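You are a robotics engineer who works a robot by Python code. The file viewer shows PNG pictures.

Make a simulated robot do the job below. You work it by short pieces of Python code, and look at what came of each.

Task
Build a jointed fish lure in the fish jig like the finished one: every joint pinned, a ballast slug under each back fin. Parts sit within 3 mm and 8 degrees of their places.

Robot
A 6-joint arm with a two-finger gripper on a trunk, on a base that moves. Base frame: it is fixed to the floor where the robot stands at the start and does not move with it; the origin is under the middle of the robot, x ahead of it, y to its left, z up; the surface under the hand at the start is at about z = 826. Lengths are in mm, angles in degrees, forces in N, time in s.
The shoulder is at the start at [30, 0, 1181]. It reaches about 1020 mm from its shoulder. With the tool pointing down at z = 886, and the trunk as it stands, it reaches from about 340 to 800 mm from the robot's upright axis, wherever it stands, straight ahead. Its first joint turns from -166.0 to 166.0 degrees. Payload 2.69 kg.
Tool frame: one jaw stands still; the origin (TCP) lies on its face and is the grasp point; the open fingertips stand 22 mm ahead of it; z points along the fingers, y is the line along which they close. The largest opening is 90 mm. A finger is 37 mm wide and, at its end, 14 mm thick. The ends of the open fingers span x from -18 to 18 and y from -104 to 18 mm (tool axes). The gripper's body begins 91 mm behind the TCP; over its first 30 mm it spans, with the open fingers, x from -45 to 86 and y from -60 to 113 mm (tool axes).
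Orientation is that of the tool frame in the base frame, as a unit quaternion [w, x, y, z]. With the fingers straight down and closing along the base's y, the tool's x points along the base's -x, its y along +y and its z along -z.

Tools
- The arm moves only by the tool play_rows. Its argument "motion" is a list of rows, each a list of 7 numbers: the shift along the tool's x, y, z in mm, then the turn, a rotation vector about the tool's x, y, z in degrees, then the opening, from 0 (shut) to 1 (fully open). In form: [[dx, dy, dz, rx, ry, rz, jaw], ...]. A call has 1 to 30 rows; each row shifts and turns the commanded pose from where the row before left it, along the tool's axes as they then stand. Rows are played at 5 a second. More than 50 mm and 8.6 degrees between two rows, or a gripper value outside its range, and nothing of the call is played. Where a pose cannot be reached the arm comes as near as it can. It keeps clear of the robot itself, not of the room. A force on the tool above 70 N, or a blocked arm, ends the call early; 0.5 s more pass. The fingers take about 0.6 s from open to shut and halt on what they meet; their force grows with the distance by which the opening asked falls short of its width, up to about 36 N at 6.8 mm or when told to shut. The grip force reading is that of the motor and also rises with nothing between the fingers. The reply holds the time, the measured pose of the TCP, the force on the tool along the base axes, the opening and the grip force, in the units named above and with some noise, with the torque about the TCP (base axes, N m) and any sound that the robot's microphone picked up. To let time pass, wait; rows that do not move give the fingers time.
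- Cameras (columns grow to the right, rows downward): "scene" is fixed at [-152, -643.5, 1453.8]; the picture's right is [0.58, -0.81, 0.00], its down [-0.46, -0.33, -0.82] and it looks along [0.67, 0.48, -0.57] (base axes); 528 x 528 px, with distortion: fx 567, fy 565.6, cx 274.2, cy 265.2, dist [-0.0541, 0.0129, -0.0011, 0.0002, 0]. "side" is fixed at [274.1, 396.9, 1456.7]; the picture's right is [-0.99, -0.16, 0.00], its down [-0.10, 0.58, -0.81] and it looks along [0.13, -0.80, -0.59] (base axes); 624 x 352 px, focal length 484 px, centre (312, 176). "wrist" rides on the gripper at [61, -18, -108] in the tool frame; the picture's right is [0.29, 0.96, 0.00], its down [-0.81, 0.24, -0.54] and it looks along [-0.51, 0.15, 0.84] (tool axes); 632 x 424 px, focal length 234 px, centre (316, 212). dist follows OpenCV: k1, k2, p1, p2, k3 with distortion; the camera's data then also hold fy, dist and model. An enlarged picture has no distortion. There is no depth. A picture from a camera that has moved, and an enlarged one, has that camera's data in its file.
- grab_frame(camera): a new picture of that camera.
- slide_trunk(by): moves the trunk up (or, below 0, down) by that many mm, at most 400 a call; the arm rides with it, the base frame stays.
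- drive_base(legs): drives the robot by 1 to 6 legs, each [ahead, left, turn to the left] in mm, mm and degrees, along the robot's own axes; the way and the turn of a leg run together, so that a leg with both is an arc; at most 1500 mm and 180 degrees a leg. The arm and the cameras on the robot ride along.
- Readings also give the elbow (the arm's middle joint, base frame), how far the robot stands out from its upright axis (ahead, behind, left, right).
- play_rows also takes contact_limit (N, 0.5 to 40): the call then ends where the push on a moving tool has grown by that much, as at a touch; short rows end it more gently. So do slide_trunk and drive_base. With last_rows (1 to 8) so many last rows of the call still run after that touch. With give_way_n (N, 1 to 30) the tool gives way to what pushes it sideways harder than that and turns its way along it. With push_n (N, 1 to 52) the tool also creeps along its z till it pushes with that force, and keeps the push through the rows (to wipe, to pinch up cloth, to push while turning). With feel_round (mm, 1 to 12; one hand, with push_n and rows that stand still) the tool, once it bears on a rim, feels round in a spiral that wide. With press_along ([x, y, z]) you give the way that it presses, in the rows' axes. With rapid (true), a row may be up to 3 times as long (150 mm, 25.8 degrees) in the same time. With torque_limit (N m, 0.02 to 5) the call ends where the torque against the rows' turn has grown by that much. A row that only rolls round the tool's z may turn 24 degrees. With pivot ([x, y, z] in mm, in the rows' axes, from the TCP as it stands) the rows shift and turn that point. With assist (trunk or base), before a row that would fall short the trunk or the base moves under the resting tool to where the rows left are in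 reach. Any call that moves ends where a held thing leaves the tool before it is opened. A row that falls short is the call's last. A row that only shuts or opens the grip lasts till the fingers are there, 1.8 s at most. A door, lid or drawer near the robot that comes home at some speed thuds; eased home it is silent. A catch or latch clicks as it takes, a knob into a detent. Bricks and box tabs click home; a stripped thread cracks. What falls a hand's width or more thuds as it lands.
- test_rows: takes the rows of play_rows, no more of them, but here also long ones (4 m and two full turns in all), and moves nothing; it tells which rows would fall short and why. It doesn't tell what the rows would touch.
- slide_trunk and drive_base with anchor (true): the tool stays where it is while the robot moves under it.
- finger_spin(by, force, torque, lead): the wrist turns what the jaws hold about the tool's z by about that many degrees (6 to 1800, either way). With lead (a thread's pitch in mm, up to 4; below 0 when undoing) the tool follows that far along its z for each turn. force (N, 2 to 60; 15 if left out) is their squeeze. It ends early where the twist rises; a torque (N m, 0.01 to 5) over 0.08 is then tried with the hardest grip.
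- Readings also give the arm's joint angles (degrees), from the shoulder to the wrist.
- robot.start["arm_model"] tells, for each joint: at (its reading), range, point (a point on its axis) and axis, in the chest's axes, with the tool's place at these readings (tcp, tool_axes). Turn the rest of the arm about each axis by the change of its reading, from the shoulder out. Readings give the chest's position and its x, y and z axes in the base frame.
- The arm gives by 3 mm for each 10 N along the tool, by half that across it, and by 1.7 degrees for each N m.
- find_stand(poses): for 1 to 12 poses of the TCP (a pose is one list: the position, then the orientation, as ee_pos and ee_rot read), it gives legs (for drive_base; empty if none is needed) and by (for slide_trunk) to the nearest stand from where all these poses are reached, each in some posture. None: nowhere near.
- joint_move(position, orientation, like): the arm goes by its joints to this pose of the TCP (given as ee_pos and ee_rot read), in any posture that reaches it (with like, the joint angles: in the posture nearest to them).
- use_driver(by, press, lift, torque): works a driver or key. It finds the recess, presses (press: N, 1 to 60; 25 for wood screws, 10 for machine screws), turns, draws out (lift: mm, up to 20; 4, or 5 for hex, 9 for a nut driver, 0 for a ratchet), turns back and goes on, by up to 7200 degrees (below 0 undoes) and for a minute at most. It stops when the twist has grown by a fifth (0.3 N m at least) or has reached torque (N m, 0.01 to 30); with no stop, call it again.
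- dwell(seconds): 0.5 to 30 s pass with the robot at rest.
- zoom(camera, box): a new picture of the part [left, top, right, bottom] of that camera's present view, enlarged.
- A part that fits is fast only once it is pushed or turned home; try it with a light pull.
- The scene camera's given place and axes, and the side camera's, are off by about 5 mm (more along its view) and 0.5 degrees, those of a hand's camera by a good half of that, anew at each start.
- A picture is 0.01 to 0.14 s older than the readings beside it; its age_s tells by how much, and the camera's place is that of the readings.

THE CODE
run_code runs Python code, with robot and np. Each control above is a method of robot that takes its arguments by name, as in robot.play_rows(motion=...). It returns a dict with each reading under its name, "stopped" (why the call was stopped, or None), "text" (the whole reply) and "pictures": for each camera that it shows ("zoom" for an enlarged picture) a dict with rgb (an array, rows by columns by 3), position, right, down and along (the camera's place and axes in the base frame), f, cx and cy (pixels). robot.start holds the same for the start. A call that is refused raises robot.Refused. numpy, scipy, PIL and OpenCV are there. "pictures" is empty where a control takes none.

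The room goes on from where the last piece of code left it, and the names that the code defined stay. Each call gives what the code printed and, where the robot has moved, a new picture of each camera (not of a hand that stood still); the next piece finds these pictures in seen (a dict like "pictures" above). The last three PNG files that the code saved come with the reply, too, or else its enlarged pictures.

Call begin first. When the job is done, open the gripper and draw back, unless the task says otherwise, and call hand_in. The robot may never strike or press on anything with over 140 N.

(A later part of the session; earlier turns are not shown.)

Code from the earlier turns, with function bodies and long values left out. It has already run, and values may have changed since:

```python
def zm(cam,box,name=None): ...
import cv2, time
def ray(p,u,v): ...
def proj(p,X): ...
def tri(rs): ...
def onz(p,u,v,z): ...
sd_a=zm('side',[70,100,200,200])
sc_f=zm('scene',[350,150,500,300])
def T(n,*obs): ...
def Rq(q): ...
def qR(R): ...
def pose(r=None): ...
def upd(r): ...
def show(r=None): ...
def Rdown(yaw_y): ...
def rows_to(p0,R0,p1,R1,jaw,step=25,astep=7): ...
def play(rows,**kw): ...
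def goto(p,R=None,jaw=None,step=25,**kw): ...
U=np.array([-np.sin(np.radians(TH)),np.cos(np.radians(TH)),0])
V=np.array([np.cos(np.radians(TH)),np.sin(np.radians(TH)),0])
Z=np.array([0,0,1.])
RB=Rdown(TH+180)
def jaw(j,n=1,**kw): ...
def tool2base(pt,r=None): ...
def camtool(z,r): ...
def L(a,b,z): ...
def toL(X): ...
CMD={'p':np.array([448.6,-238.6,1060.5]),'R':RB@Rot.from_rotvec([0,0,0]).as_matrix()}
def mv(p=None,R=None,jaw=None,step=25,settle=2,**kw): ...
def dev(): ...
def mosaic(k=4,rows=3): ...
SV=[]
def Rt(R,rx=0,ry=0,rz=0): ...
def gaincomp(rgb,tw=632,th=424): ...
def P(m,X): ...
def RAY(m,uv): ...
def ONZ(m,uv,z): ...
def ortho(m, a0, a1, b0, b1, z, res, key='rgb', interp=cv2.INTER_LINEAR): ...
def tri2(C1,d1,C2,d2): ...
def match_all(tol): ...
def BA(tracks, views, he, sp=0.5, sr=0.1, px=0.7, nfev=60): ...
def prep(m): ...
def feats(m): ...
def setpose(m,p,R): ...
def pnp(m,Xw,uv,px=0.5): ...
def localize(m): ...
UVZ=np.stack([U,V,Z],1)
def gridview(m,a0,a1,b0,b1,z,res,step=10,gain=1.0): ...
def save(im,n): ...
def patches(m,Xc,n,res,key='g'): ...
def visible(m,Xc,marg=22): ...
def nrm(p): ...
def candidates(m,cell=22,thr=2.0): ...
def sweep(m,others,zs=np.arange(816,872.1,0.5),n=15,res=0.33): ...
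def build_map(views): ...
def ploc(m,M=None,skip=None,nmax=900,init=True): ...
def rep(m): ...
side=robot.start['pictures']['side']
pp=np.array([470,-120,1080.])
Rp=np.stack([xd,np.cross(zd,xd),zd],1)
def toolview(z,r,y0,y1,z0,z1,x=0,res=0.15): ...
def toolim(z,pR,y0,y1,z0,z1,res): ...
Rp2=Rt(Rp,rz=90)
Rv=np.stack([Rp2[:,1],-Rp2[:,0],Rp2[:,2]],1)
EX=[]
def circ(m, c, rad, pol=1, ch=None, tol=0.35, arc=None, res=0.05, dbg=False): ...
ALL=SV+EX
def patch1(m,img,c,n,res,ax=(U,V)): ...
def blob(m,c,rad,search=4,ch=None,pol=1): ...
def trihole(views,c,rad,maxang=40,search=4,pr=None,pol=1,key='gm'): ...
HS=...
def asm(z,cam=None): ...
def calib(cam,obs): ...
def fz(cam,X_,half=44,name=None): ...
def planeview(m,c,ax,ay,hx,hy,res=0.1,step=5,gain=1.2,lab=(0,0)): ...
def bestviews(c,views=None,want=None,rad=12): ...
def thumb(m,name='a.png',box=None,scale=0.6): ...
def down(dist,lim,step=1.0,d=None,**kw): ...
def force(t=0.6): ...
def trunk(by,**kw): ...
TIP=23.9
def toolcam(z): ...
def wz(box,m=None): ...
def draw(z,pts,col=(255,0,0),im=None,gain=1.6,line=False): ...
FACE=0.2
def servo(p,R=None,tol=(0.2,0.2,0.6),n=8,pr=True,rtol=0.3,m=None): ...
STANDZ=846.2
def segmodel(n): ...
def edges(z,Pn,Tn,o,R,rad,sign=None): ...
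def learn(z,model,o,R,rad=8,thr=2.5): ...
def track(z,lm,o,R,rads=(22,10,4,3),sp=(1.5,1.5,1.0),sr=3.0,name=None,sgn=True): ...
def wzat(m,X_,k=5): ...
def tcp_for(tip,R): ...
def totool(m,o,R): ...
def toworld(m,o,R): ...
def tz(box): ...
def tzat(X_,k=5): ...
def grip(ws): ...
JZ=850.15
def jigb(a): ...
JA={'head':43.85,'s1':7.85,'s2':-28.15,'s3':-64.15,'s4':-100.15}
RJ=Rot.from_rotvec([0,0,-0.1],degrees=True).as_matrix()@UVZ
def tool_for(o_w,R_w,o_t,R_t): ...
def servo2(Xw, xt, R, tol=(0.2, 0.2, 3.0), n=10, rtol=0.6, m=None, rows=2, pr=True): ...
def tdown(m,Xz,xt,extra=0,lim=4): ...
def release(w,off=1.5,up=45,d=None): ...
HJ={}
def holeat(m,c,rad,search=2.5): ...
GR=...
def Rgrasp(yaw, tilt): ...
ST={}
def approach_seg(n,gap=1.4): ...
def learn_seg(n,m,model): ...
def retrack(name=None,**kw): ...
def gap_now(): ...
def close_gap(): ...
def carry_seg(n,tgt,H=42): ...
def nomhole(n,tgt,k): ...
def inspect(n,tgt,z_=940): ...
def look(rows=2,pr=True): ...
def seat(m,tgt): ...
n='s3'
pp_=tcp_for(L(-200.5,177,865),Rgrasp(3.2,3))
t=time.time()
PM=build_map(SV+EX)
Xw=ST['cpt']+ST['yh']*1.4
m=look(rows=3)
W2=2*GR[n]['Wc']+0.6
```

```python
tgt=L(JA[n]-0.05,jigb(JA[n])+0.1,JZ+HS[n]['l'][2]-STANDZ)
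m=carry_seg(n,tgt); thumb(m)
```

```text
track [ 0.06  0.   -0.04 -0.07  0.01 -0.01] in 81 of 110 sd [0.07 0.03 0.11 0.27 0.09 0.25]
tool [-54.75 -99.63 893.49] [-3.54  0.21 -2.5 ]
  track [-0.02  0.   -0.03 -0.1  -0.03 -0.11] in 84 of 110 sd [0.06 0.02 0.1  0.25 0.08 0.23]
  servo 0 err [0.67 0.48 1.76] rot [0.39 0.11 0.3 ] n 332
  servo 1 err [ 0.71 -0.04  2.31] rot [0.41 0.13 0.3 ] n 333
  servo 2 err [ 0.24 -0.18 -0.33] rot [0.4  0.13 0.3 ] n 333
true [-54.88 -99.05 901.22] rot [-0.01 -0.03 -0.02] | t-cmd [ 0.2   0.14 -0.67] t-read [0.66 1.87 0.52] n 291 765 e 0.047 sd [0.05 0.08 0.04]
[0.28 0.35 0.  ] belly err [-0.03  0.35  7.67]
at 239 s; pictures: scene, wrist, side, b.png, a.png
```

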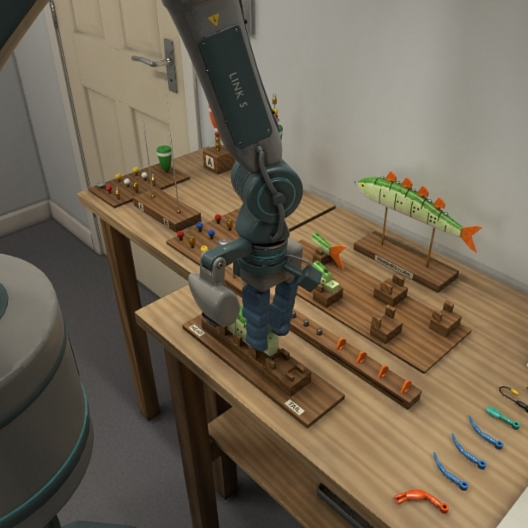

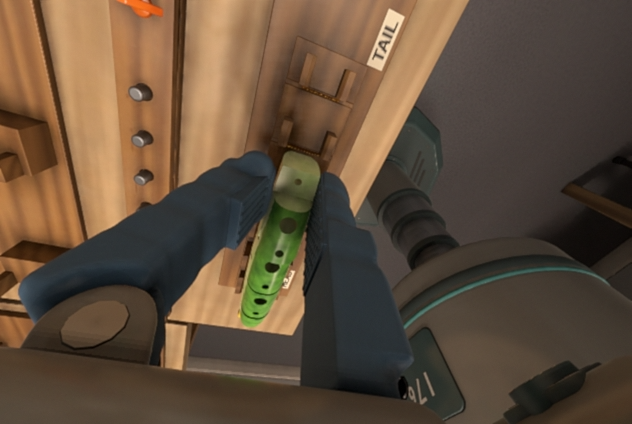

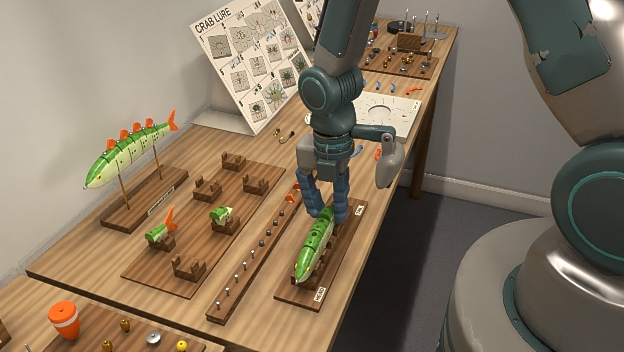

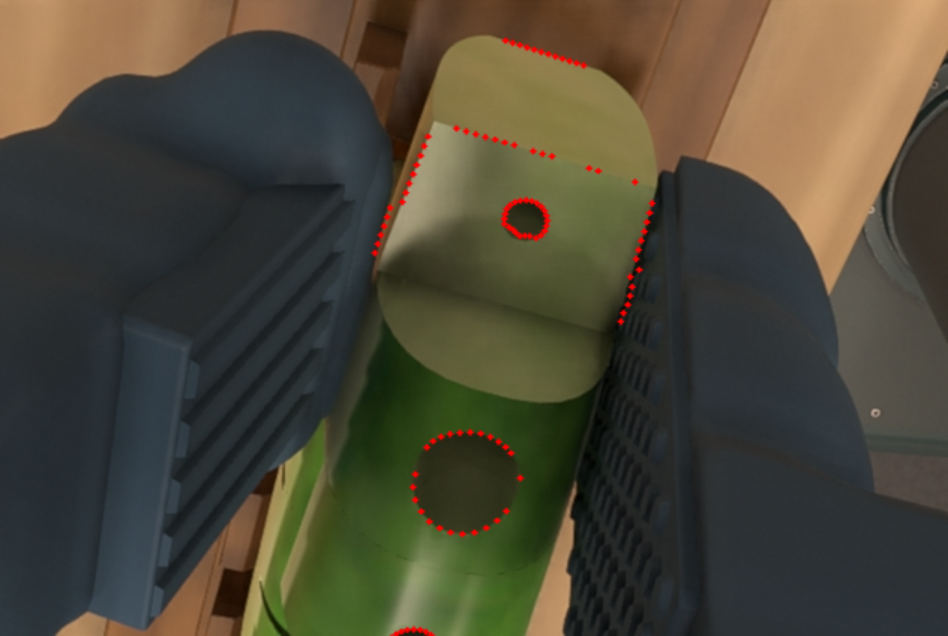

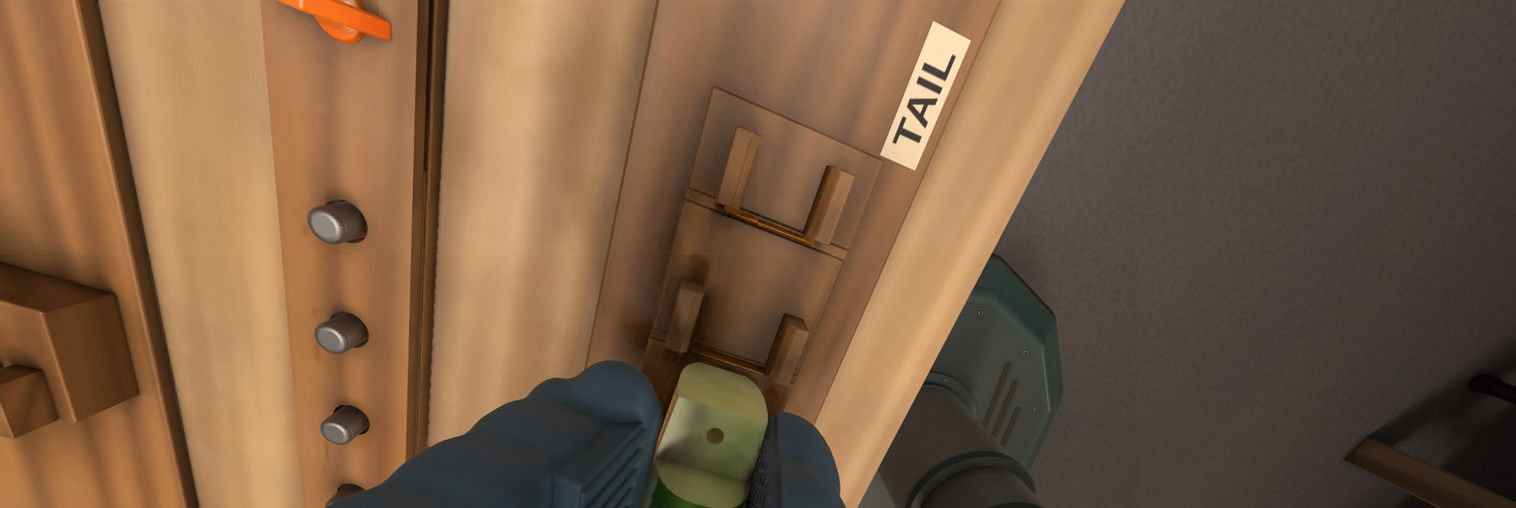

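```python
m,e=seat(m,tgt)
if e[2]<1.0:
    release(34); m=inspect(n,tgt); print(toL(HJ['s2']['l']))
```

```text
[-0.49  0.61 -0.8 ] belly err [ 0.08 -0.01 -0.06]
  track [-0.04  0.01  0.04  0.02  0.24 -0.11] in 89 of 110 sd [0.06 0.02 0.1  0.25 0.08 0.23]
[-64.23 -88.43 879.05] [-64.2  -88.66 879.08]
  open 34.0 [-0.51  0.51 -0.4 ]
true [   8.7  -108.32  939.66] rot [ 0.09  0.04 -0.19] | t-cmd [-0.46 -1.61 -0.34] t-read [ 1.39 -0.86 -0.34] n 287 900 e 0.081 sd [0.07 0.09 0.07]
s3 l [-64.48 -87.93 879.08] nominal [-64.2  -88.66 879.08] r 2.13 e 0.001 q 0.96
s3 B [-46.37 -88.   896.92] nominal [-46.2  -88.63 896.92] r 4.92 e 0.034 q 0.68
true [  39.52 -106.64  939.99] rot [ 0.18  0.01 -0.09] | t-cmd [ 0.36  0.01 -0.01] t-read [ 0.82 -0.09 -0.81] n 231 759 e 0.081 sd [0.09 0.2  0.08]
s3 f [-28.5  -88.17 901.49] nominal [-28.2  -88.6  901.49] r 2.53 e 0.017 q 0.84 cam [ -27.79  -88.83 1049.64]
[-28.22 -87.93 887.34]
at 248 s; pictures: scene, wrist, side, b.png, a.png
```

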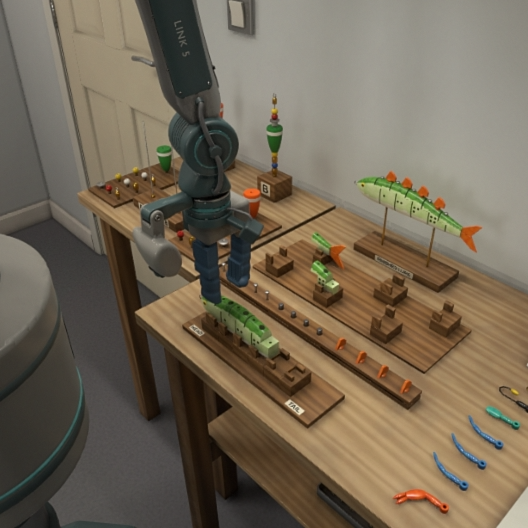

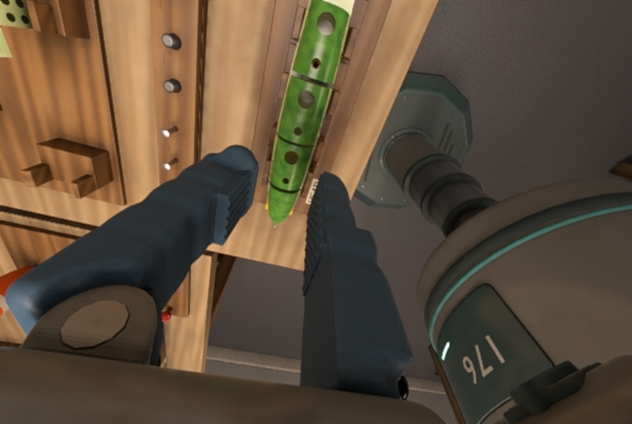

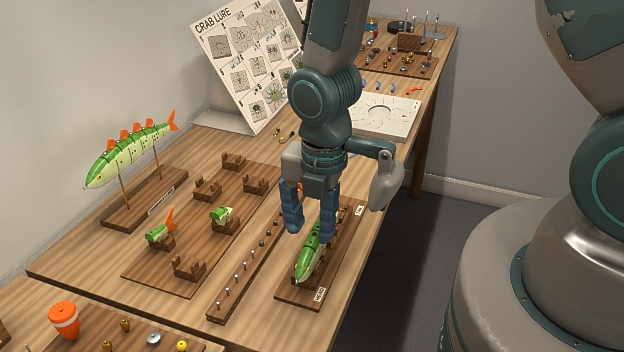

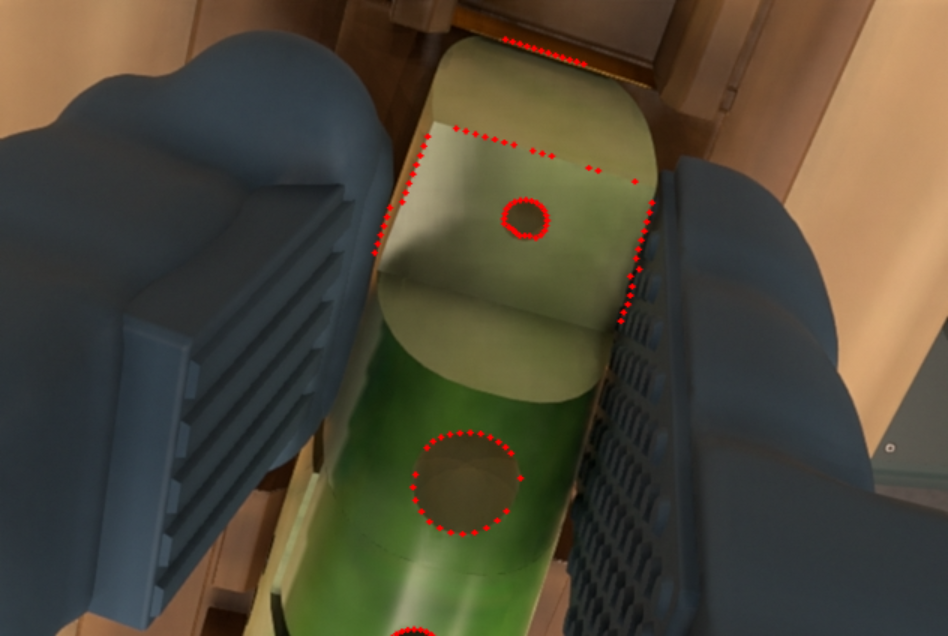

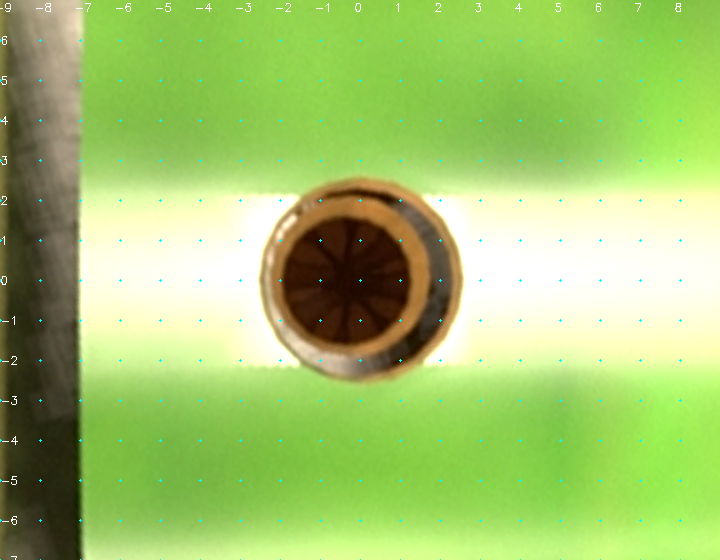

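```python
def learn_seg(n,m,model,k=3.4):
    l=ST['l']; z=wzat(m,l+U*ST.get('zx',16)-Z*3,k=k); ST['k']=k
    kk='l' if 'l' in HS[n] else 'f'
    c_,r_,e_=circ(z,HS[n][kk],2.1 if kk=='l' else 2.55,ch=z['gm']); d=c_-HS[n][kk]; print('hole off',d@UVZ,'r %.2f e %.3f'%(r_,e_))
    if np.linalg.norm(d)>0.6: d=d*0; print('ignored')
    o_t,R_t=totool(m,l+d,RJ); ST['zc']=o_t+R_t@[ST.get('zx',16),0,-3]
    z=tzat(ST['zc'],k=k); ST['lm']=learn(z,model,o_t,R_t,rad=6); ST['o'],ST['Rs']=o_t,R_t
    ST['cs']=RJ.T@(ST['cpt']-l)
    im=draw(z,o_t+model[0]@R_t.T,gain=1); im=draw(z,o_t+ST['lm'][0]@R_t.T,col=(0,0,255),im=im); save(cv2.resize(im,None,fx=1.5,fy=1.5),'a.png')
def retrack(name=None,**kw):
    z=tzat(ST['zc'],k=ST['k']); ST['o'],ST['Rs']=track(z,ST['lm'],ST['o'],ST['Rs'],name=name,**kw)
GR['s4']=dict(da=9,yaw=5.3,tilt=8,Wc=9.85,hc=22,tip=14.9)
n='s4'; m=approach_seg(n,gap=1.6); learn_seg(n,m,segmodel(n)); close_gap()
W2=21.8; grip([W2+7,W2+3,W2-0.5,W2-4.3]); retrack('b.png'); print(gap_now(),force())
```

```text
servo 0 err [ 0.95 -1.98 -1.95] rot [-0.22  0.09 -0.2 ] n 520
  servo 1 err [-0.38  0.41  0.07] rot [-0.27  0.07 -0.2 ] n 511
true [-10.98  96.91 885.26] rot [ 0.03 -0.05  0.09] | t-cmd [-0.99  0.08  0.58] t-read [0.3  0.58 0.76] n 394 900 e 0.105 sd [0.03 0.07 0.03]
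F [-0.31 -0.04 -0.8 ] tip above floor 15.41
hole off [ 0.01 -0.3   0.  ] r 2.13 e 0.024
  gap 1.76 tip above floor 15.41
  track [-0.82 -1.11 -0.53  0.04  0.    0.01] in 124 of 126 sd [0.04 0.03 0.08 0.19 0.12 0.16]
  gap 0.66 tip above floor 15.94
  track [ 0.05 -0.38  0.51  0.03  0.03  0.01] in 121 of 126 sd [0.04 0.03 0.08 0.21 0.12 0.17]
  gap 0.22 tip above floor 15.44
  grip w 19.9 g 11.1 F [ 1.39 -0.18  2.2 ]
  track [ 0.28 -0.42 -0.1   0.78  0.01  0.62] in 109 of 126 sd [0.05 0.03 0.08 0.29 0.13 0.22]
-0.0960381849185154 [-0.88  0.69  0.9 ]
at 261 s; pictures: scene, wrist, side, a.png, b.png
```

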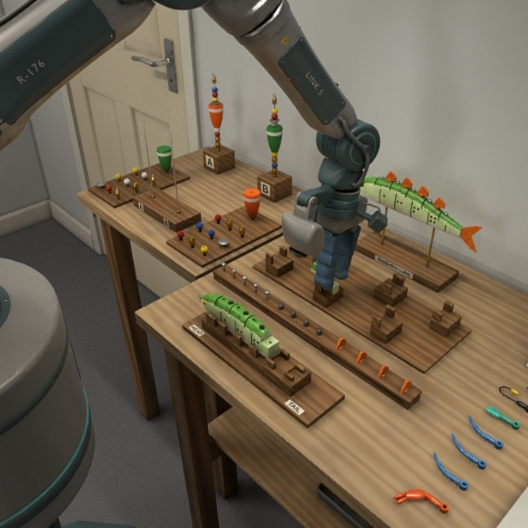

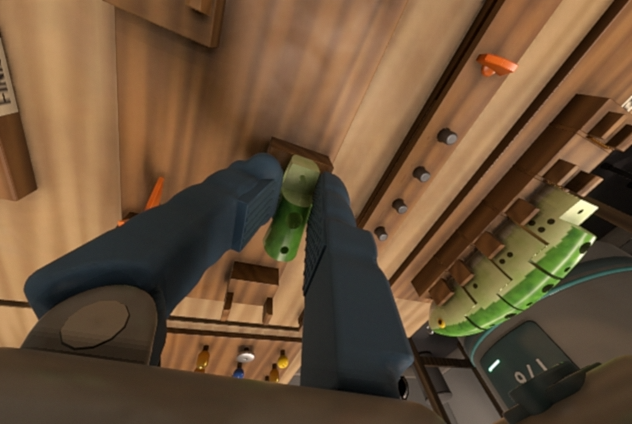

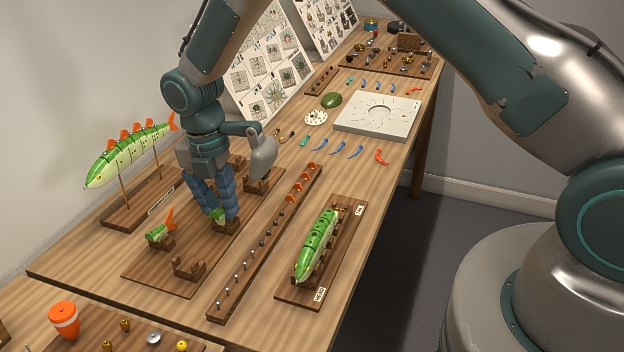

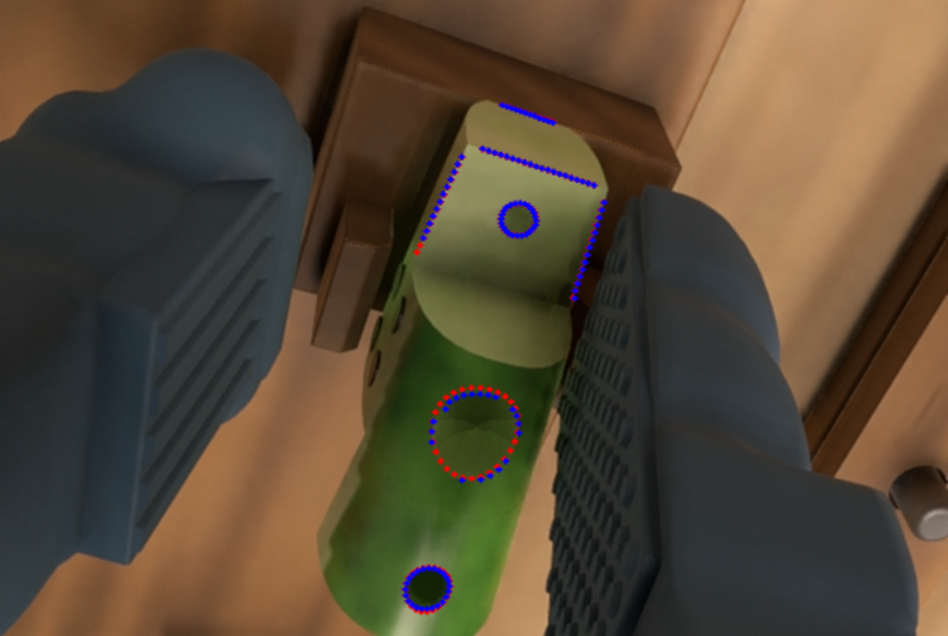

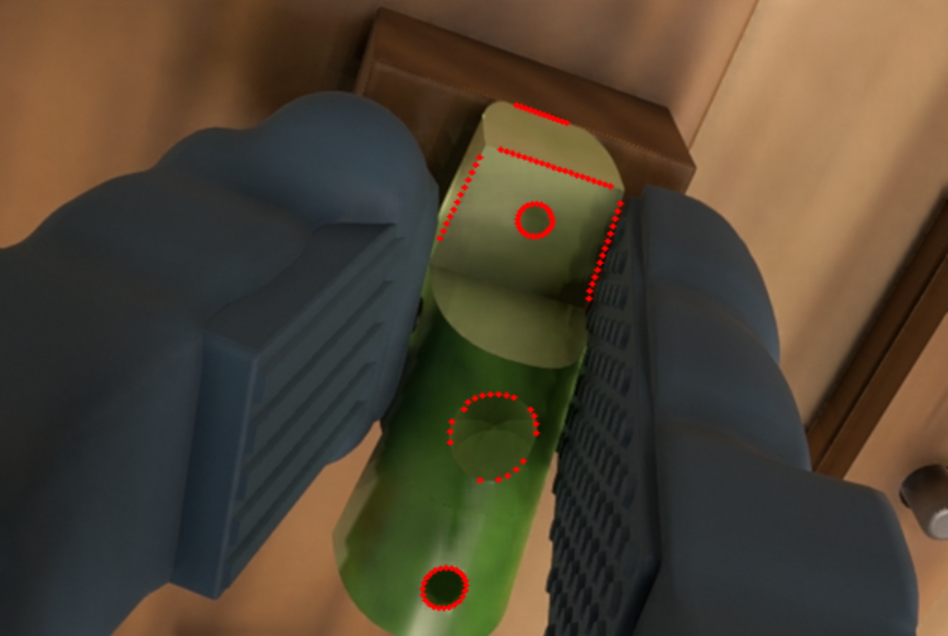

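```python
tgt=L(JA[n]-0.1,jigb(JA[n])+0.15,JZ+HS[n]['l'][2]-STANDZ)
m=carry_seg(n,tgt); retrack(); thumb(m)
```

```text
track [ 0.04 -0.04 -0.04 -0.79 -0.07 -0.47] in 98 of 126 sd [0.05 0.03 0.09 0.49 0.13 0.35]
tool [-91.37 -95.75 889.37] [-7.85  0.31 -5.3 ]
  track [ 0.01  0.02 -0.01 -0.14  0.09 -0.16] in 85 of 126 sd [0.07 0.03 0.1  0.5  0.15 0.37]
  servo 0 err [ 1.56 -0.06 -0.41] rot [ 0.24  0.   -0.  ] n 321
  servo 1 err [-1.11 -0.18 -0.48] rot [ 0.23 -0.04  0.01] n 318
  servo 2 err [ 0.51 -0.78 -0.14] rot [ 0.22 -0.01  0.  ] n 328
  servo 3 err [-0.31 -0.37  0.26] rot [ 0.22 -0.03  0.02] n 319
  servo 4 err [-0.14  0.42  0.04] rot [ 0.22 -0.04  0.01] n 318
  servo 5 err [-0.18  0.36  0.06] rot [ 0.22 -0.03  0.01] n 320
  servo 6 err [-0.88 -0.83  0.43] rot [ 0.22 -0.02  0.01] n 318
  servo 7 err [-0.76  0.27 -0.19] rot [ 0.22 -0.03  0.01] n 319
  servo 8 err [-0.77  0.24 -0.19] rot [ 0.23 -0.04  0.01] n 321
  servo 9 err [ 0.04 -0.98  0.2 ] rot [ 0.22 -0.03  0.01] n 327
servo: not within tolerance
true [-91.01 -95.23 897.32] rot [-0.05 -0.02  0.  ] | t-cmd [ 0.4  -0.54  0.12] t-read [0.66 0.23 0.12] n 278 679 e 0.036 sd [0.05 0.07 0.04]
[ 0.57  0.29 -1.  ] belly err [0.36 0.41 7.91]
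  track [-0.02  0.04 -0.01  0.78 -0.05  0.49] in 100 of 126 sd [0.05 0.03 0.09 0.44 0.14 0.32]
at 276 s; pictures: scene, wrist, side, b.png, a.png
```

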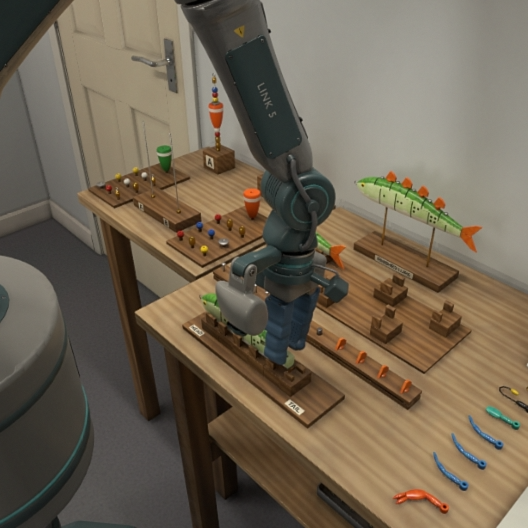

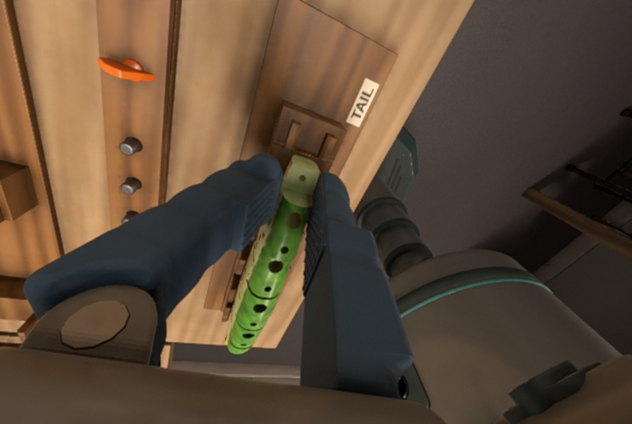

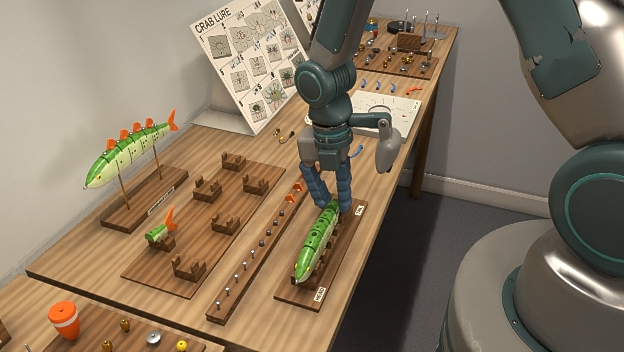

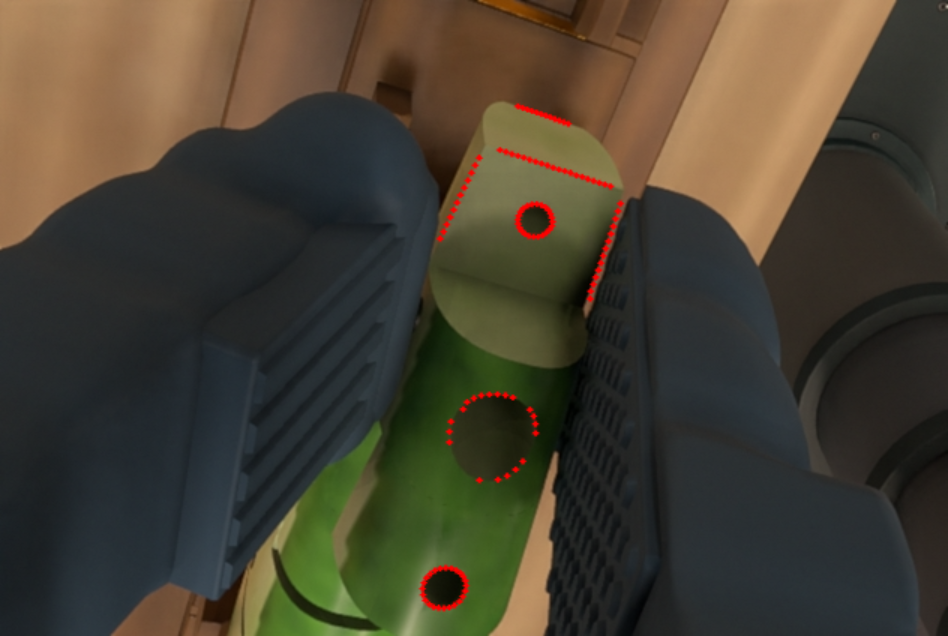

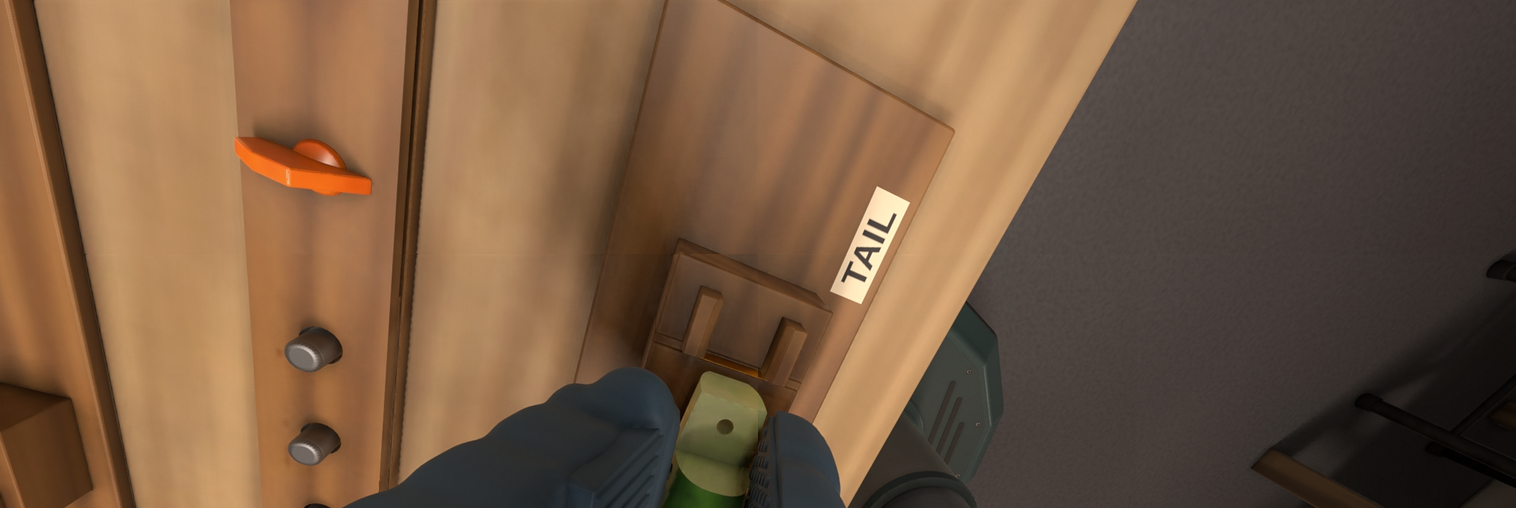

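```python
m,e=seat(m,tgt)
if e[2]<1.0:
    release(30); m=inspect(n,tgt); print(toL(HJ['s3']['l']))
```

```text
[ 0.49 -0.1   0.1 ] belly err [-0.19  0.66  0.16]
  track [ 0.06 -0.02 -0.13 -0.59 -0.75 -0.15] in 112 of 126 sd [0.05 0.03 0.08 0.4  0.14 0.29]
[-100.31  -87.97  866.97] [-100.25  -88.67  867.07]
  open 29.7 [ 0.43  0.12 -0.5 ]
true [ -26.48 -107.64  939.4 ] rot [ 0.03  0.4  -0.12] | t-cmd [ 0.42 -0.92 -0.6 ] t-read [0.72 0.93 0.9 ] n 314 875 e 0.072 sd [0.06 0.1  0.07]
s4 l [-100.16  -88.09  867.07] nominal [-100.25  -88.67  867.07] r 2.14 e 0.003 q 0.97
s4 B [-82.13 -88.04 885.69] nominal [-82.25 -88.64 885.69] r 4.84 e 0.040 q 0.61
true [   3.37 -107.14  940.09] rot [-0.05 -0.18 -0.14] | t-cmd [ 0.26 -0.49  0.09] t-read [-0.6   0.67  0.29] n 274 900 e 0.076 sd [0.08 0.09 0.07]
s4 f [-64.64 -87.91 892.91] nominal [-64.25 -88.61 892.91] r 2.12 e 0.051 q 0.81 cam [ -64.29  -88.84 1049.45]
[-64.48 -87.93 879.08]
at 285 s; pictures: scene, wrist, side, b.png, a.png
```

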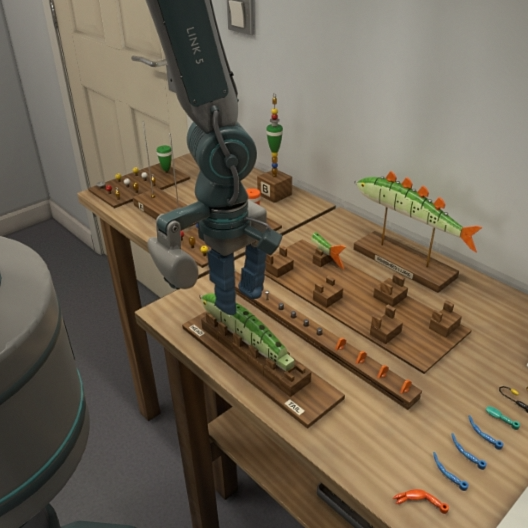

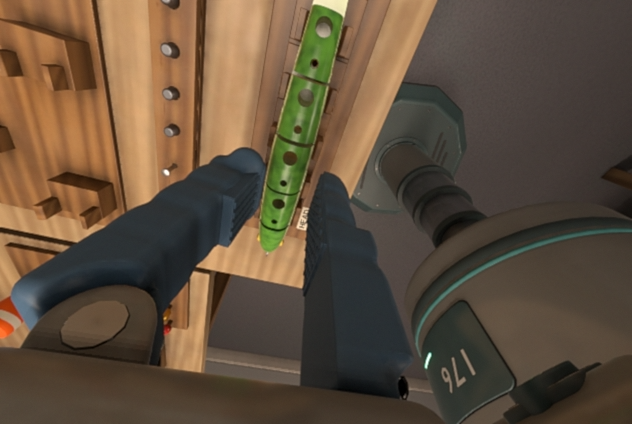

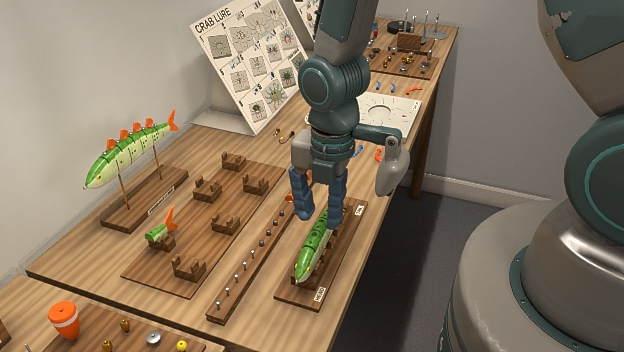

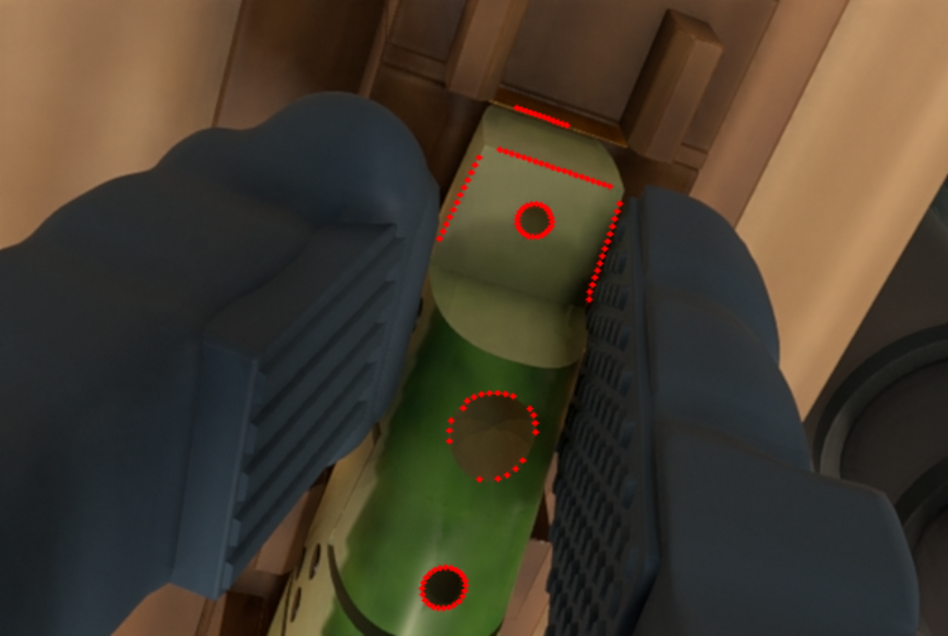

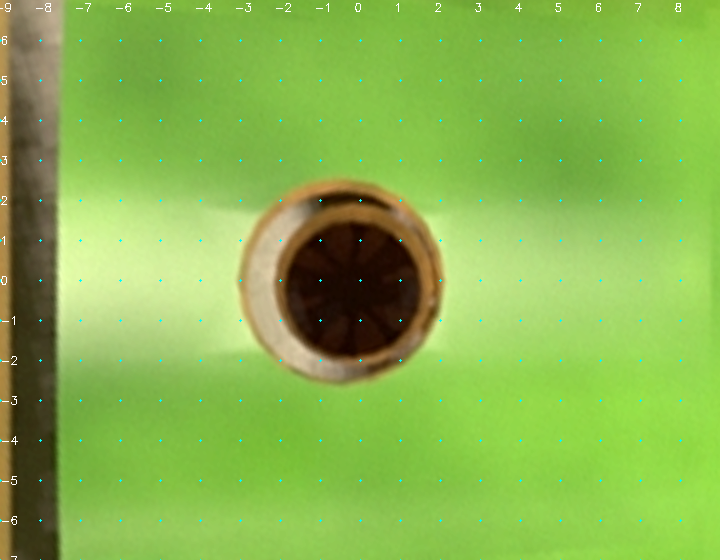

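```python
HJ['s4']['f']=L(-64.15,-87.93,892.91)
ft=HS['tail']['f']; c=ft-U*28; c[2]=STANDZ+12
st=fz('scene',c)
i1=planeview(st,c-V*2,-U,Z,48,32,0.11,lab=(28,12),gain=1.1)
i2=planeview(SV[14],c-V*2,-U,Z,48,32,0.11,lab=(28,12),gain=1.1)
k=bestviews(c+Z*10)[0]; print(k,toL(ALL[k]['C']))
i3=planeview(ALL[k],c+Z*4,-U,V,48,16,0.11,lab=(28,0),gain=1.1)
i4=planeview(SV[6],c+Z*4,-U,V,48,16,0.11,lab=(28,0),gain=1.1)
save(np.vstack([np.hstack([i1,i2]),np.hstack([i3,i4])]),'a.png')
```

```text
16 [  53.29  177.83 1078.2 ]
at 285 s; pictures: a.png
```

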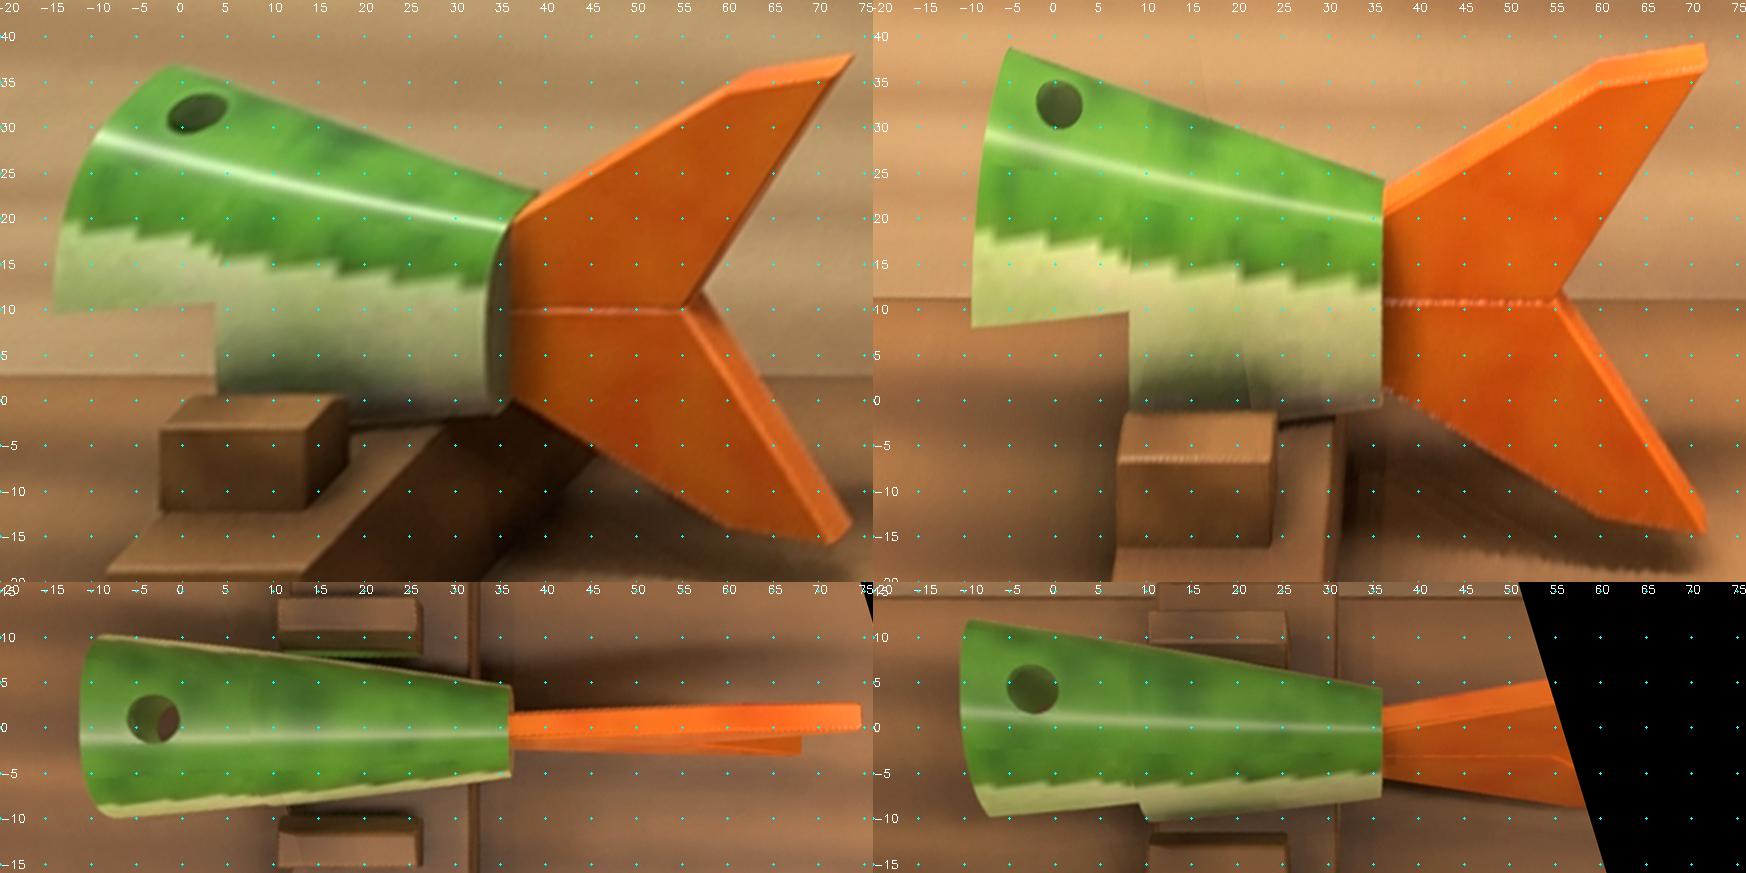

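```python
mv(L(0,-40,1040),RB,jaw=26/90); r=mv(pp,Rp)
q=proj(side,tool2base([0,0,-90]))[0]
z=zm('side',[q[0]-180,max(q[1]-101,0),q[0]+180,max(q[1]-101,0)+203])
im=toolview(z,(pp,Rp),-130,140,-220,35,res=0.25); save(im,'a.png')
r=mv(pp,Rp2); z=zm('side',[q[0]-180,max(q[1]-101,0),q[0]+180,max(q[1]-101,0)+203])
save(toolview(z,(pp,Rv),-130,140,-220,35,res=0.25),'b.png')
mv(L(40,40,1040),RB)
```

```text
at 295 s; pictures: scene, wrist, side, a.png, b.png
```

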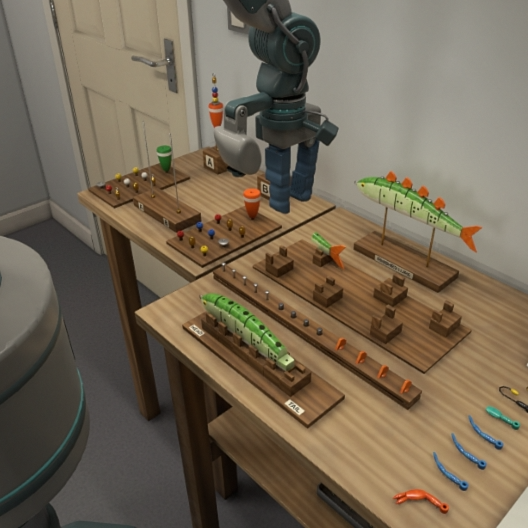

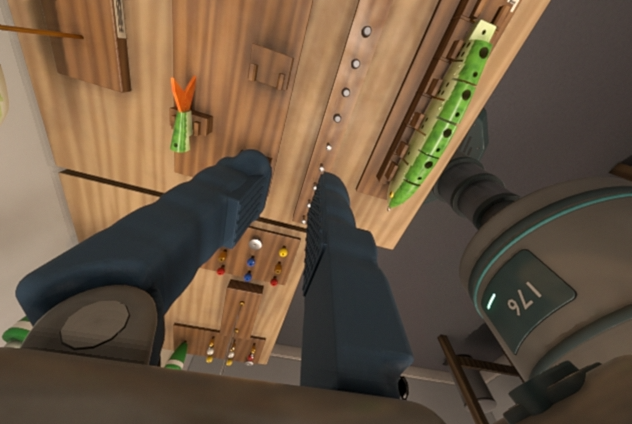

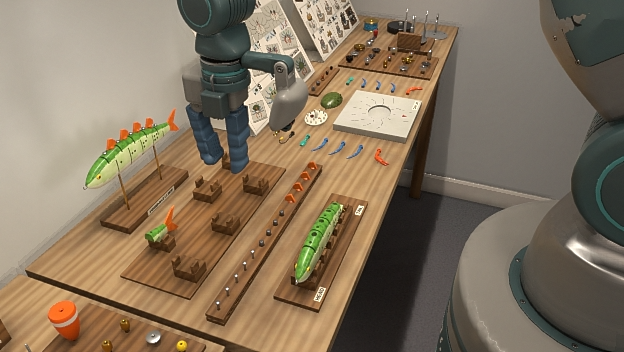

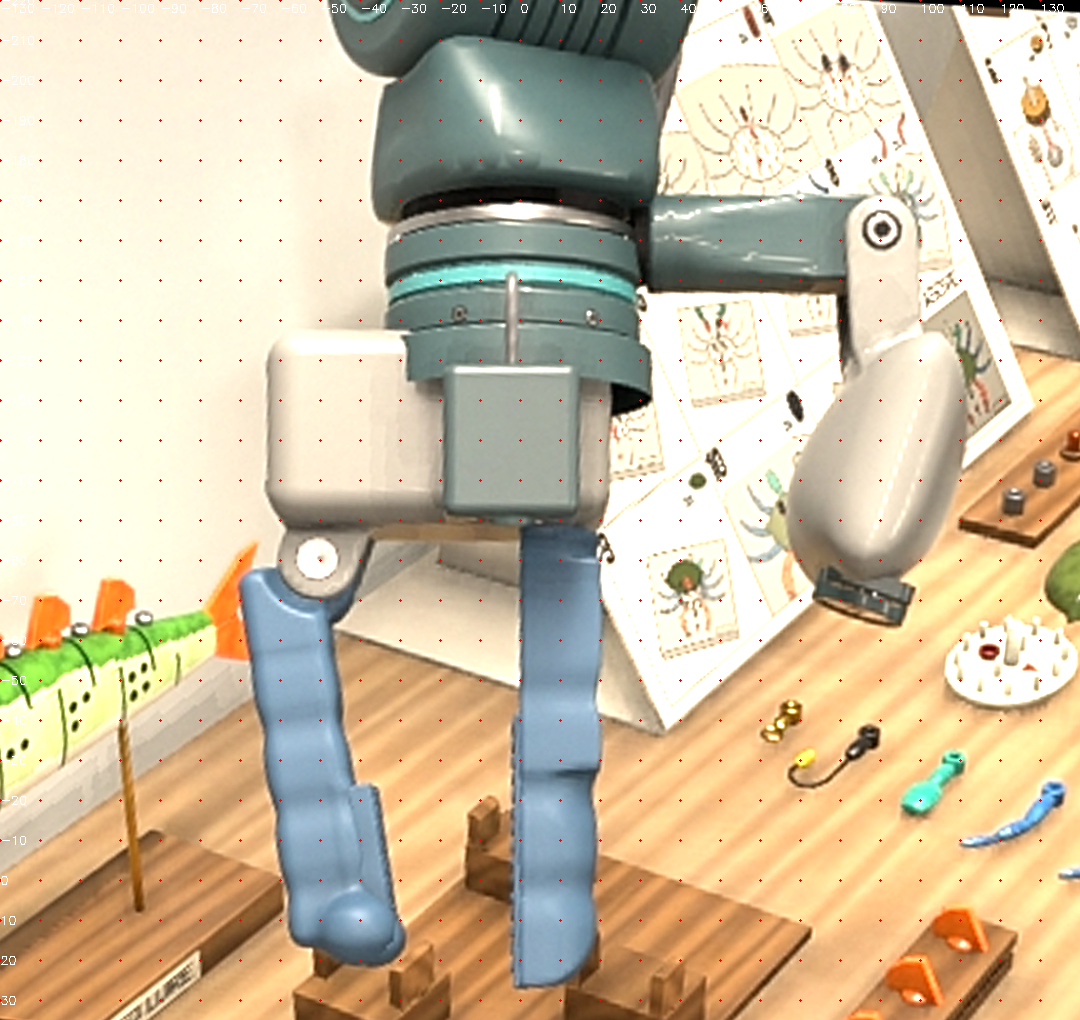

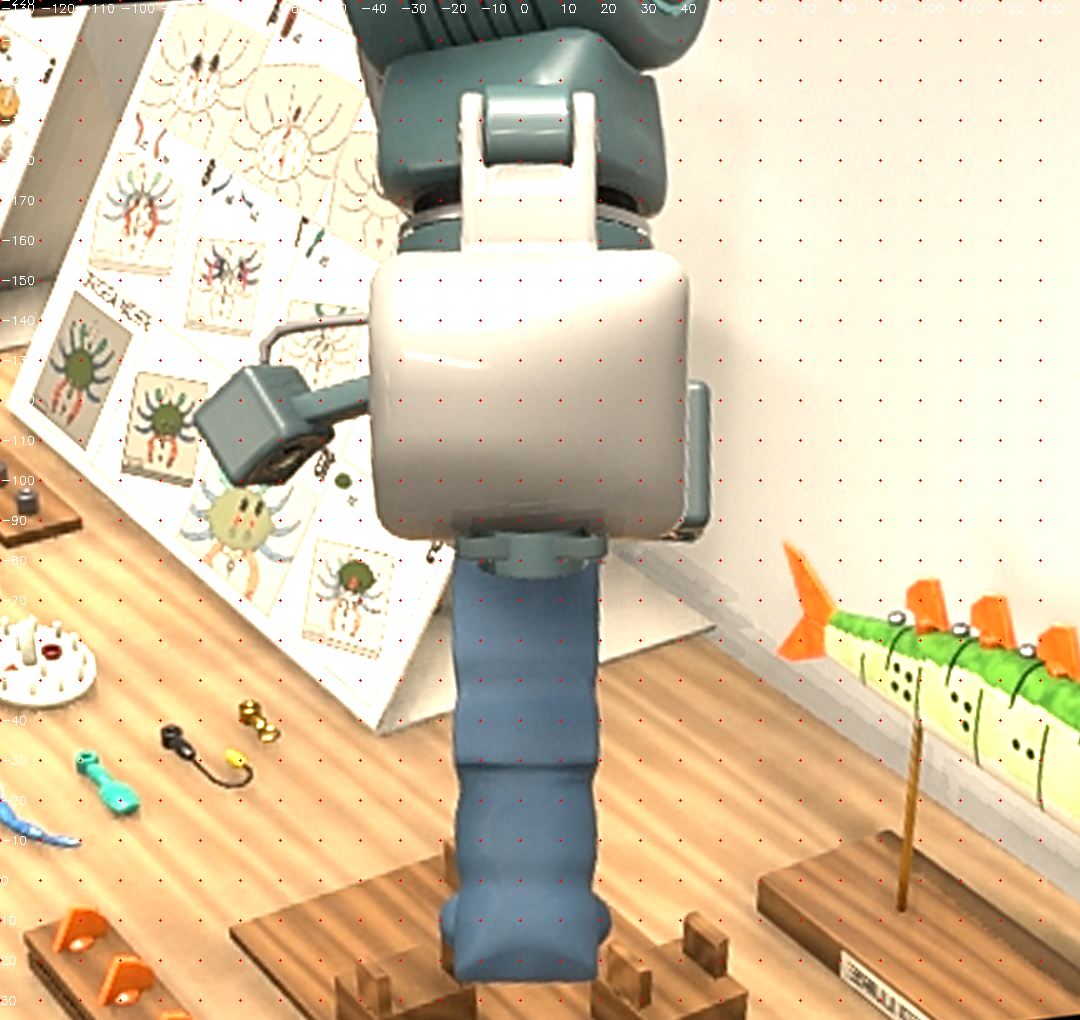

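```python
HS['tail']['o']=HS['tail']['f']
GR['tail']=dict(da=-26.5,yaw=8.6,tilt=12,Wc=5.45,hc=18,tip=11.0)
def tailmodel():
    h=HS['tail']['f'][2]-STANDZ;Pn=[];Tn=[]
    def line(a,b,k):
        a=np.array(a,float)-[0,0,h];b=np.array(b,float)-[0,0,h]
        for t in np.linspace(0.1,0.9,k): Pn.append(a+(b-a)*t);Tn.append((b-a)/np.linalg.norm(b-a))
    for s in (1,-1):
        line([-38,1.5*s,21.8],[-60,1.5*s,34.5],10); line([-60,1.5*s,34.5],[-71,1.5*s,36.5],8)
        line([5,9.6*s,18],[-34,5.2*s,13],16)
    line([-71,-1.5,36.5],[-71,1.5,36.5],5); line([-71,-1.5,-14.5],[-71,1.5,-14.5],5)
    for t in np.radians(np.concatenate([np.linspace(20,65,7),np.linspace(115,160,7)])):
        Pn.append(np.array([-36,5*np.cos(t),11+10.5*np.sin(t)-h])); tt=np.array([0,-5*np.sin(t),10.5*np.cos(t)]); Tn.append(tt/np.linalg.norm(tt))
    for t in np.arange(24)*2*np.pi/24:
        x,y=2.55*np.cos(t),2.55*np.sin(t); Pn.append(np.array([x,y,0.3*x-(y*y-3.2)/12]));Tn.append(np.array([-np.sin(t),np.cos(t),0]))
    return np.array(Pn),np.array(Tn)
n='tail'; g=GR[n]; l=HS[n]['o']; R=Rgrasp(g['yaw'],g['tilt']); t=np.radians(g['tilt'])
cpt=l+U*g['da']-V*g['Wc']; cpt[2]=STANDZ+g['hc']; xt=np.array([0,FACE,TIP-(g['hc']-g['tip'])/np.cos(t)]); yh=R[:,1]*[1,1,0]; yh/=np.linalg.norm(yh)
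Xw=cpt+yh*1.8; p=Xw-R@xt; ST.update(n=n,cpt=cpt,xt=xt,R=R,yh=yh,l=l)
mv(p+Z*160,R,jaw=27/90); m=look(rows=3)
for k_ in (8,12,14): 
    pass
# the finished lure's near flank, from the first pictures with corrected cameras
sf=asm(sc_f,'scene'); sa=asm(sd_a,'side')
for p1,p2 in [((113,98),(205,187)),((168,114),(251,144)),((118,162),(263,218))]:
    print(toL(tri([(sf['C'],RAY(sf,p1)),(sa['C'],RAY(sa,p2))])[0]))
mv(p+Z*100,step=10,contact_limit=4); mv(p+Z*45,step=10,contact_limit=4); show()
m=look(rows=3); thumb(m,scale=0.4); fz('side',L(60,270,975),half=70,name='b.png')
```

```text
true [  69.53  188.84 1040.5 ] rot [ 0.13  0.02 -0.08] | t-cmd [-0.65  0.91 -0.03] t-read [ 0.25  0.11 -0.6 ] n 377 900 e 0.109 sd [0.04 0.16 0.1 ]
[ 40.13 306.92 979.76]
[  3.53 306.48 983.89]
[ 22.21 292.59 952.8 ]
t 302.9 p [ 648.8 -209.   926.1] z [-0.2053, 0.0075, -0.9787] yaw_y 177.38 F [-0.1, -0.5, -0.3] T [0.01, -0.01, 0.01] w 26.2 g 0.1 stop None
true [ 70.01 188.   926.17] rot [ 0.16  0.1  -0.09] | t-cmd [-0.17  0.07  0.63] t-read [ 0.32 -0.75  0.07] n 352 814 e 0.092 sd [0.06 0.12 0.09]
at 303 s; pictures: scene, wrist, side, a.png, b.png
```

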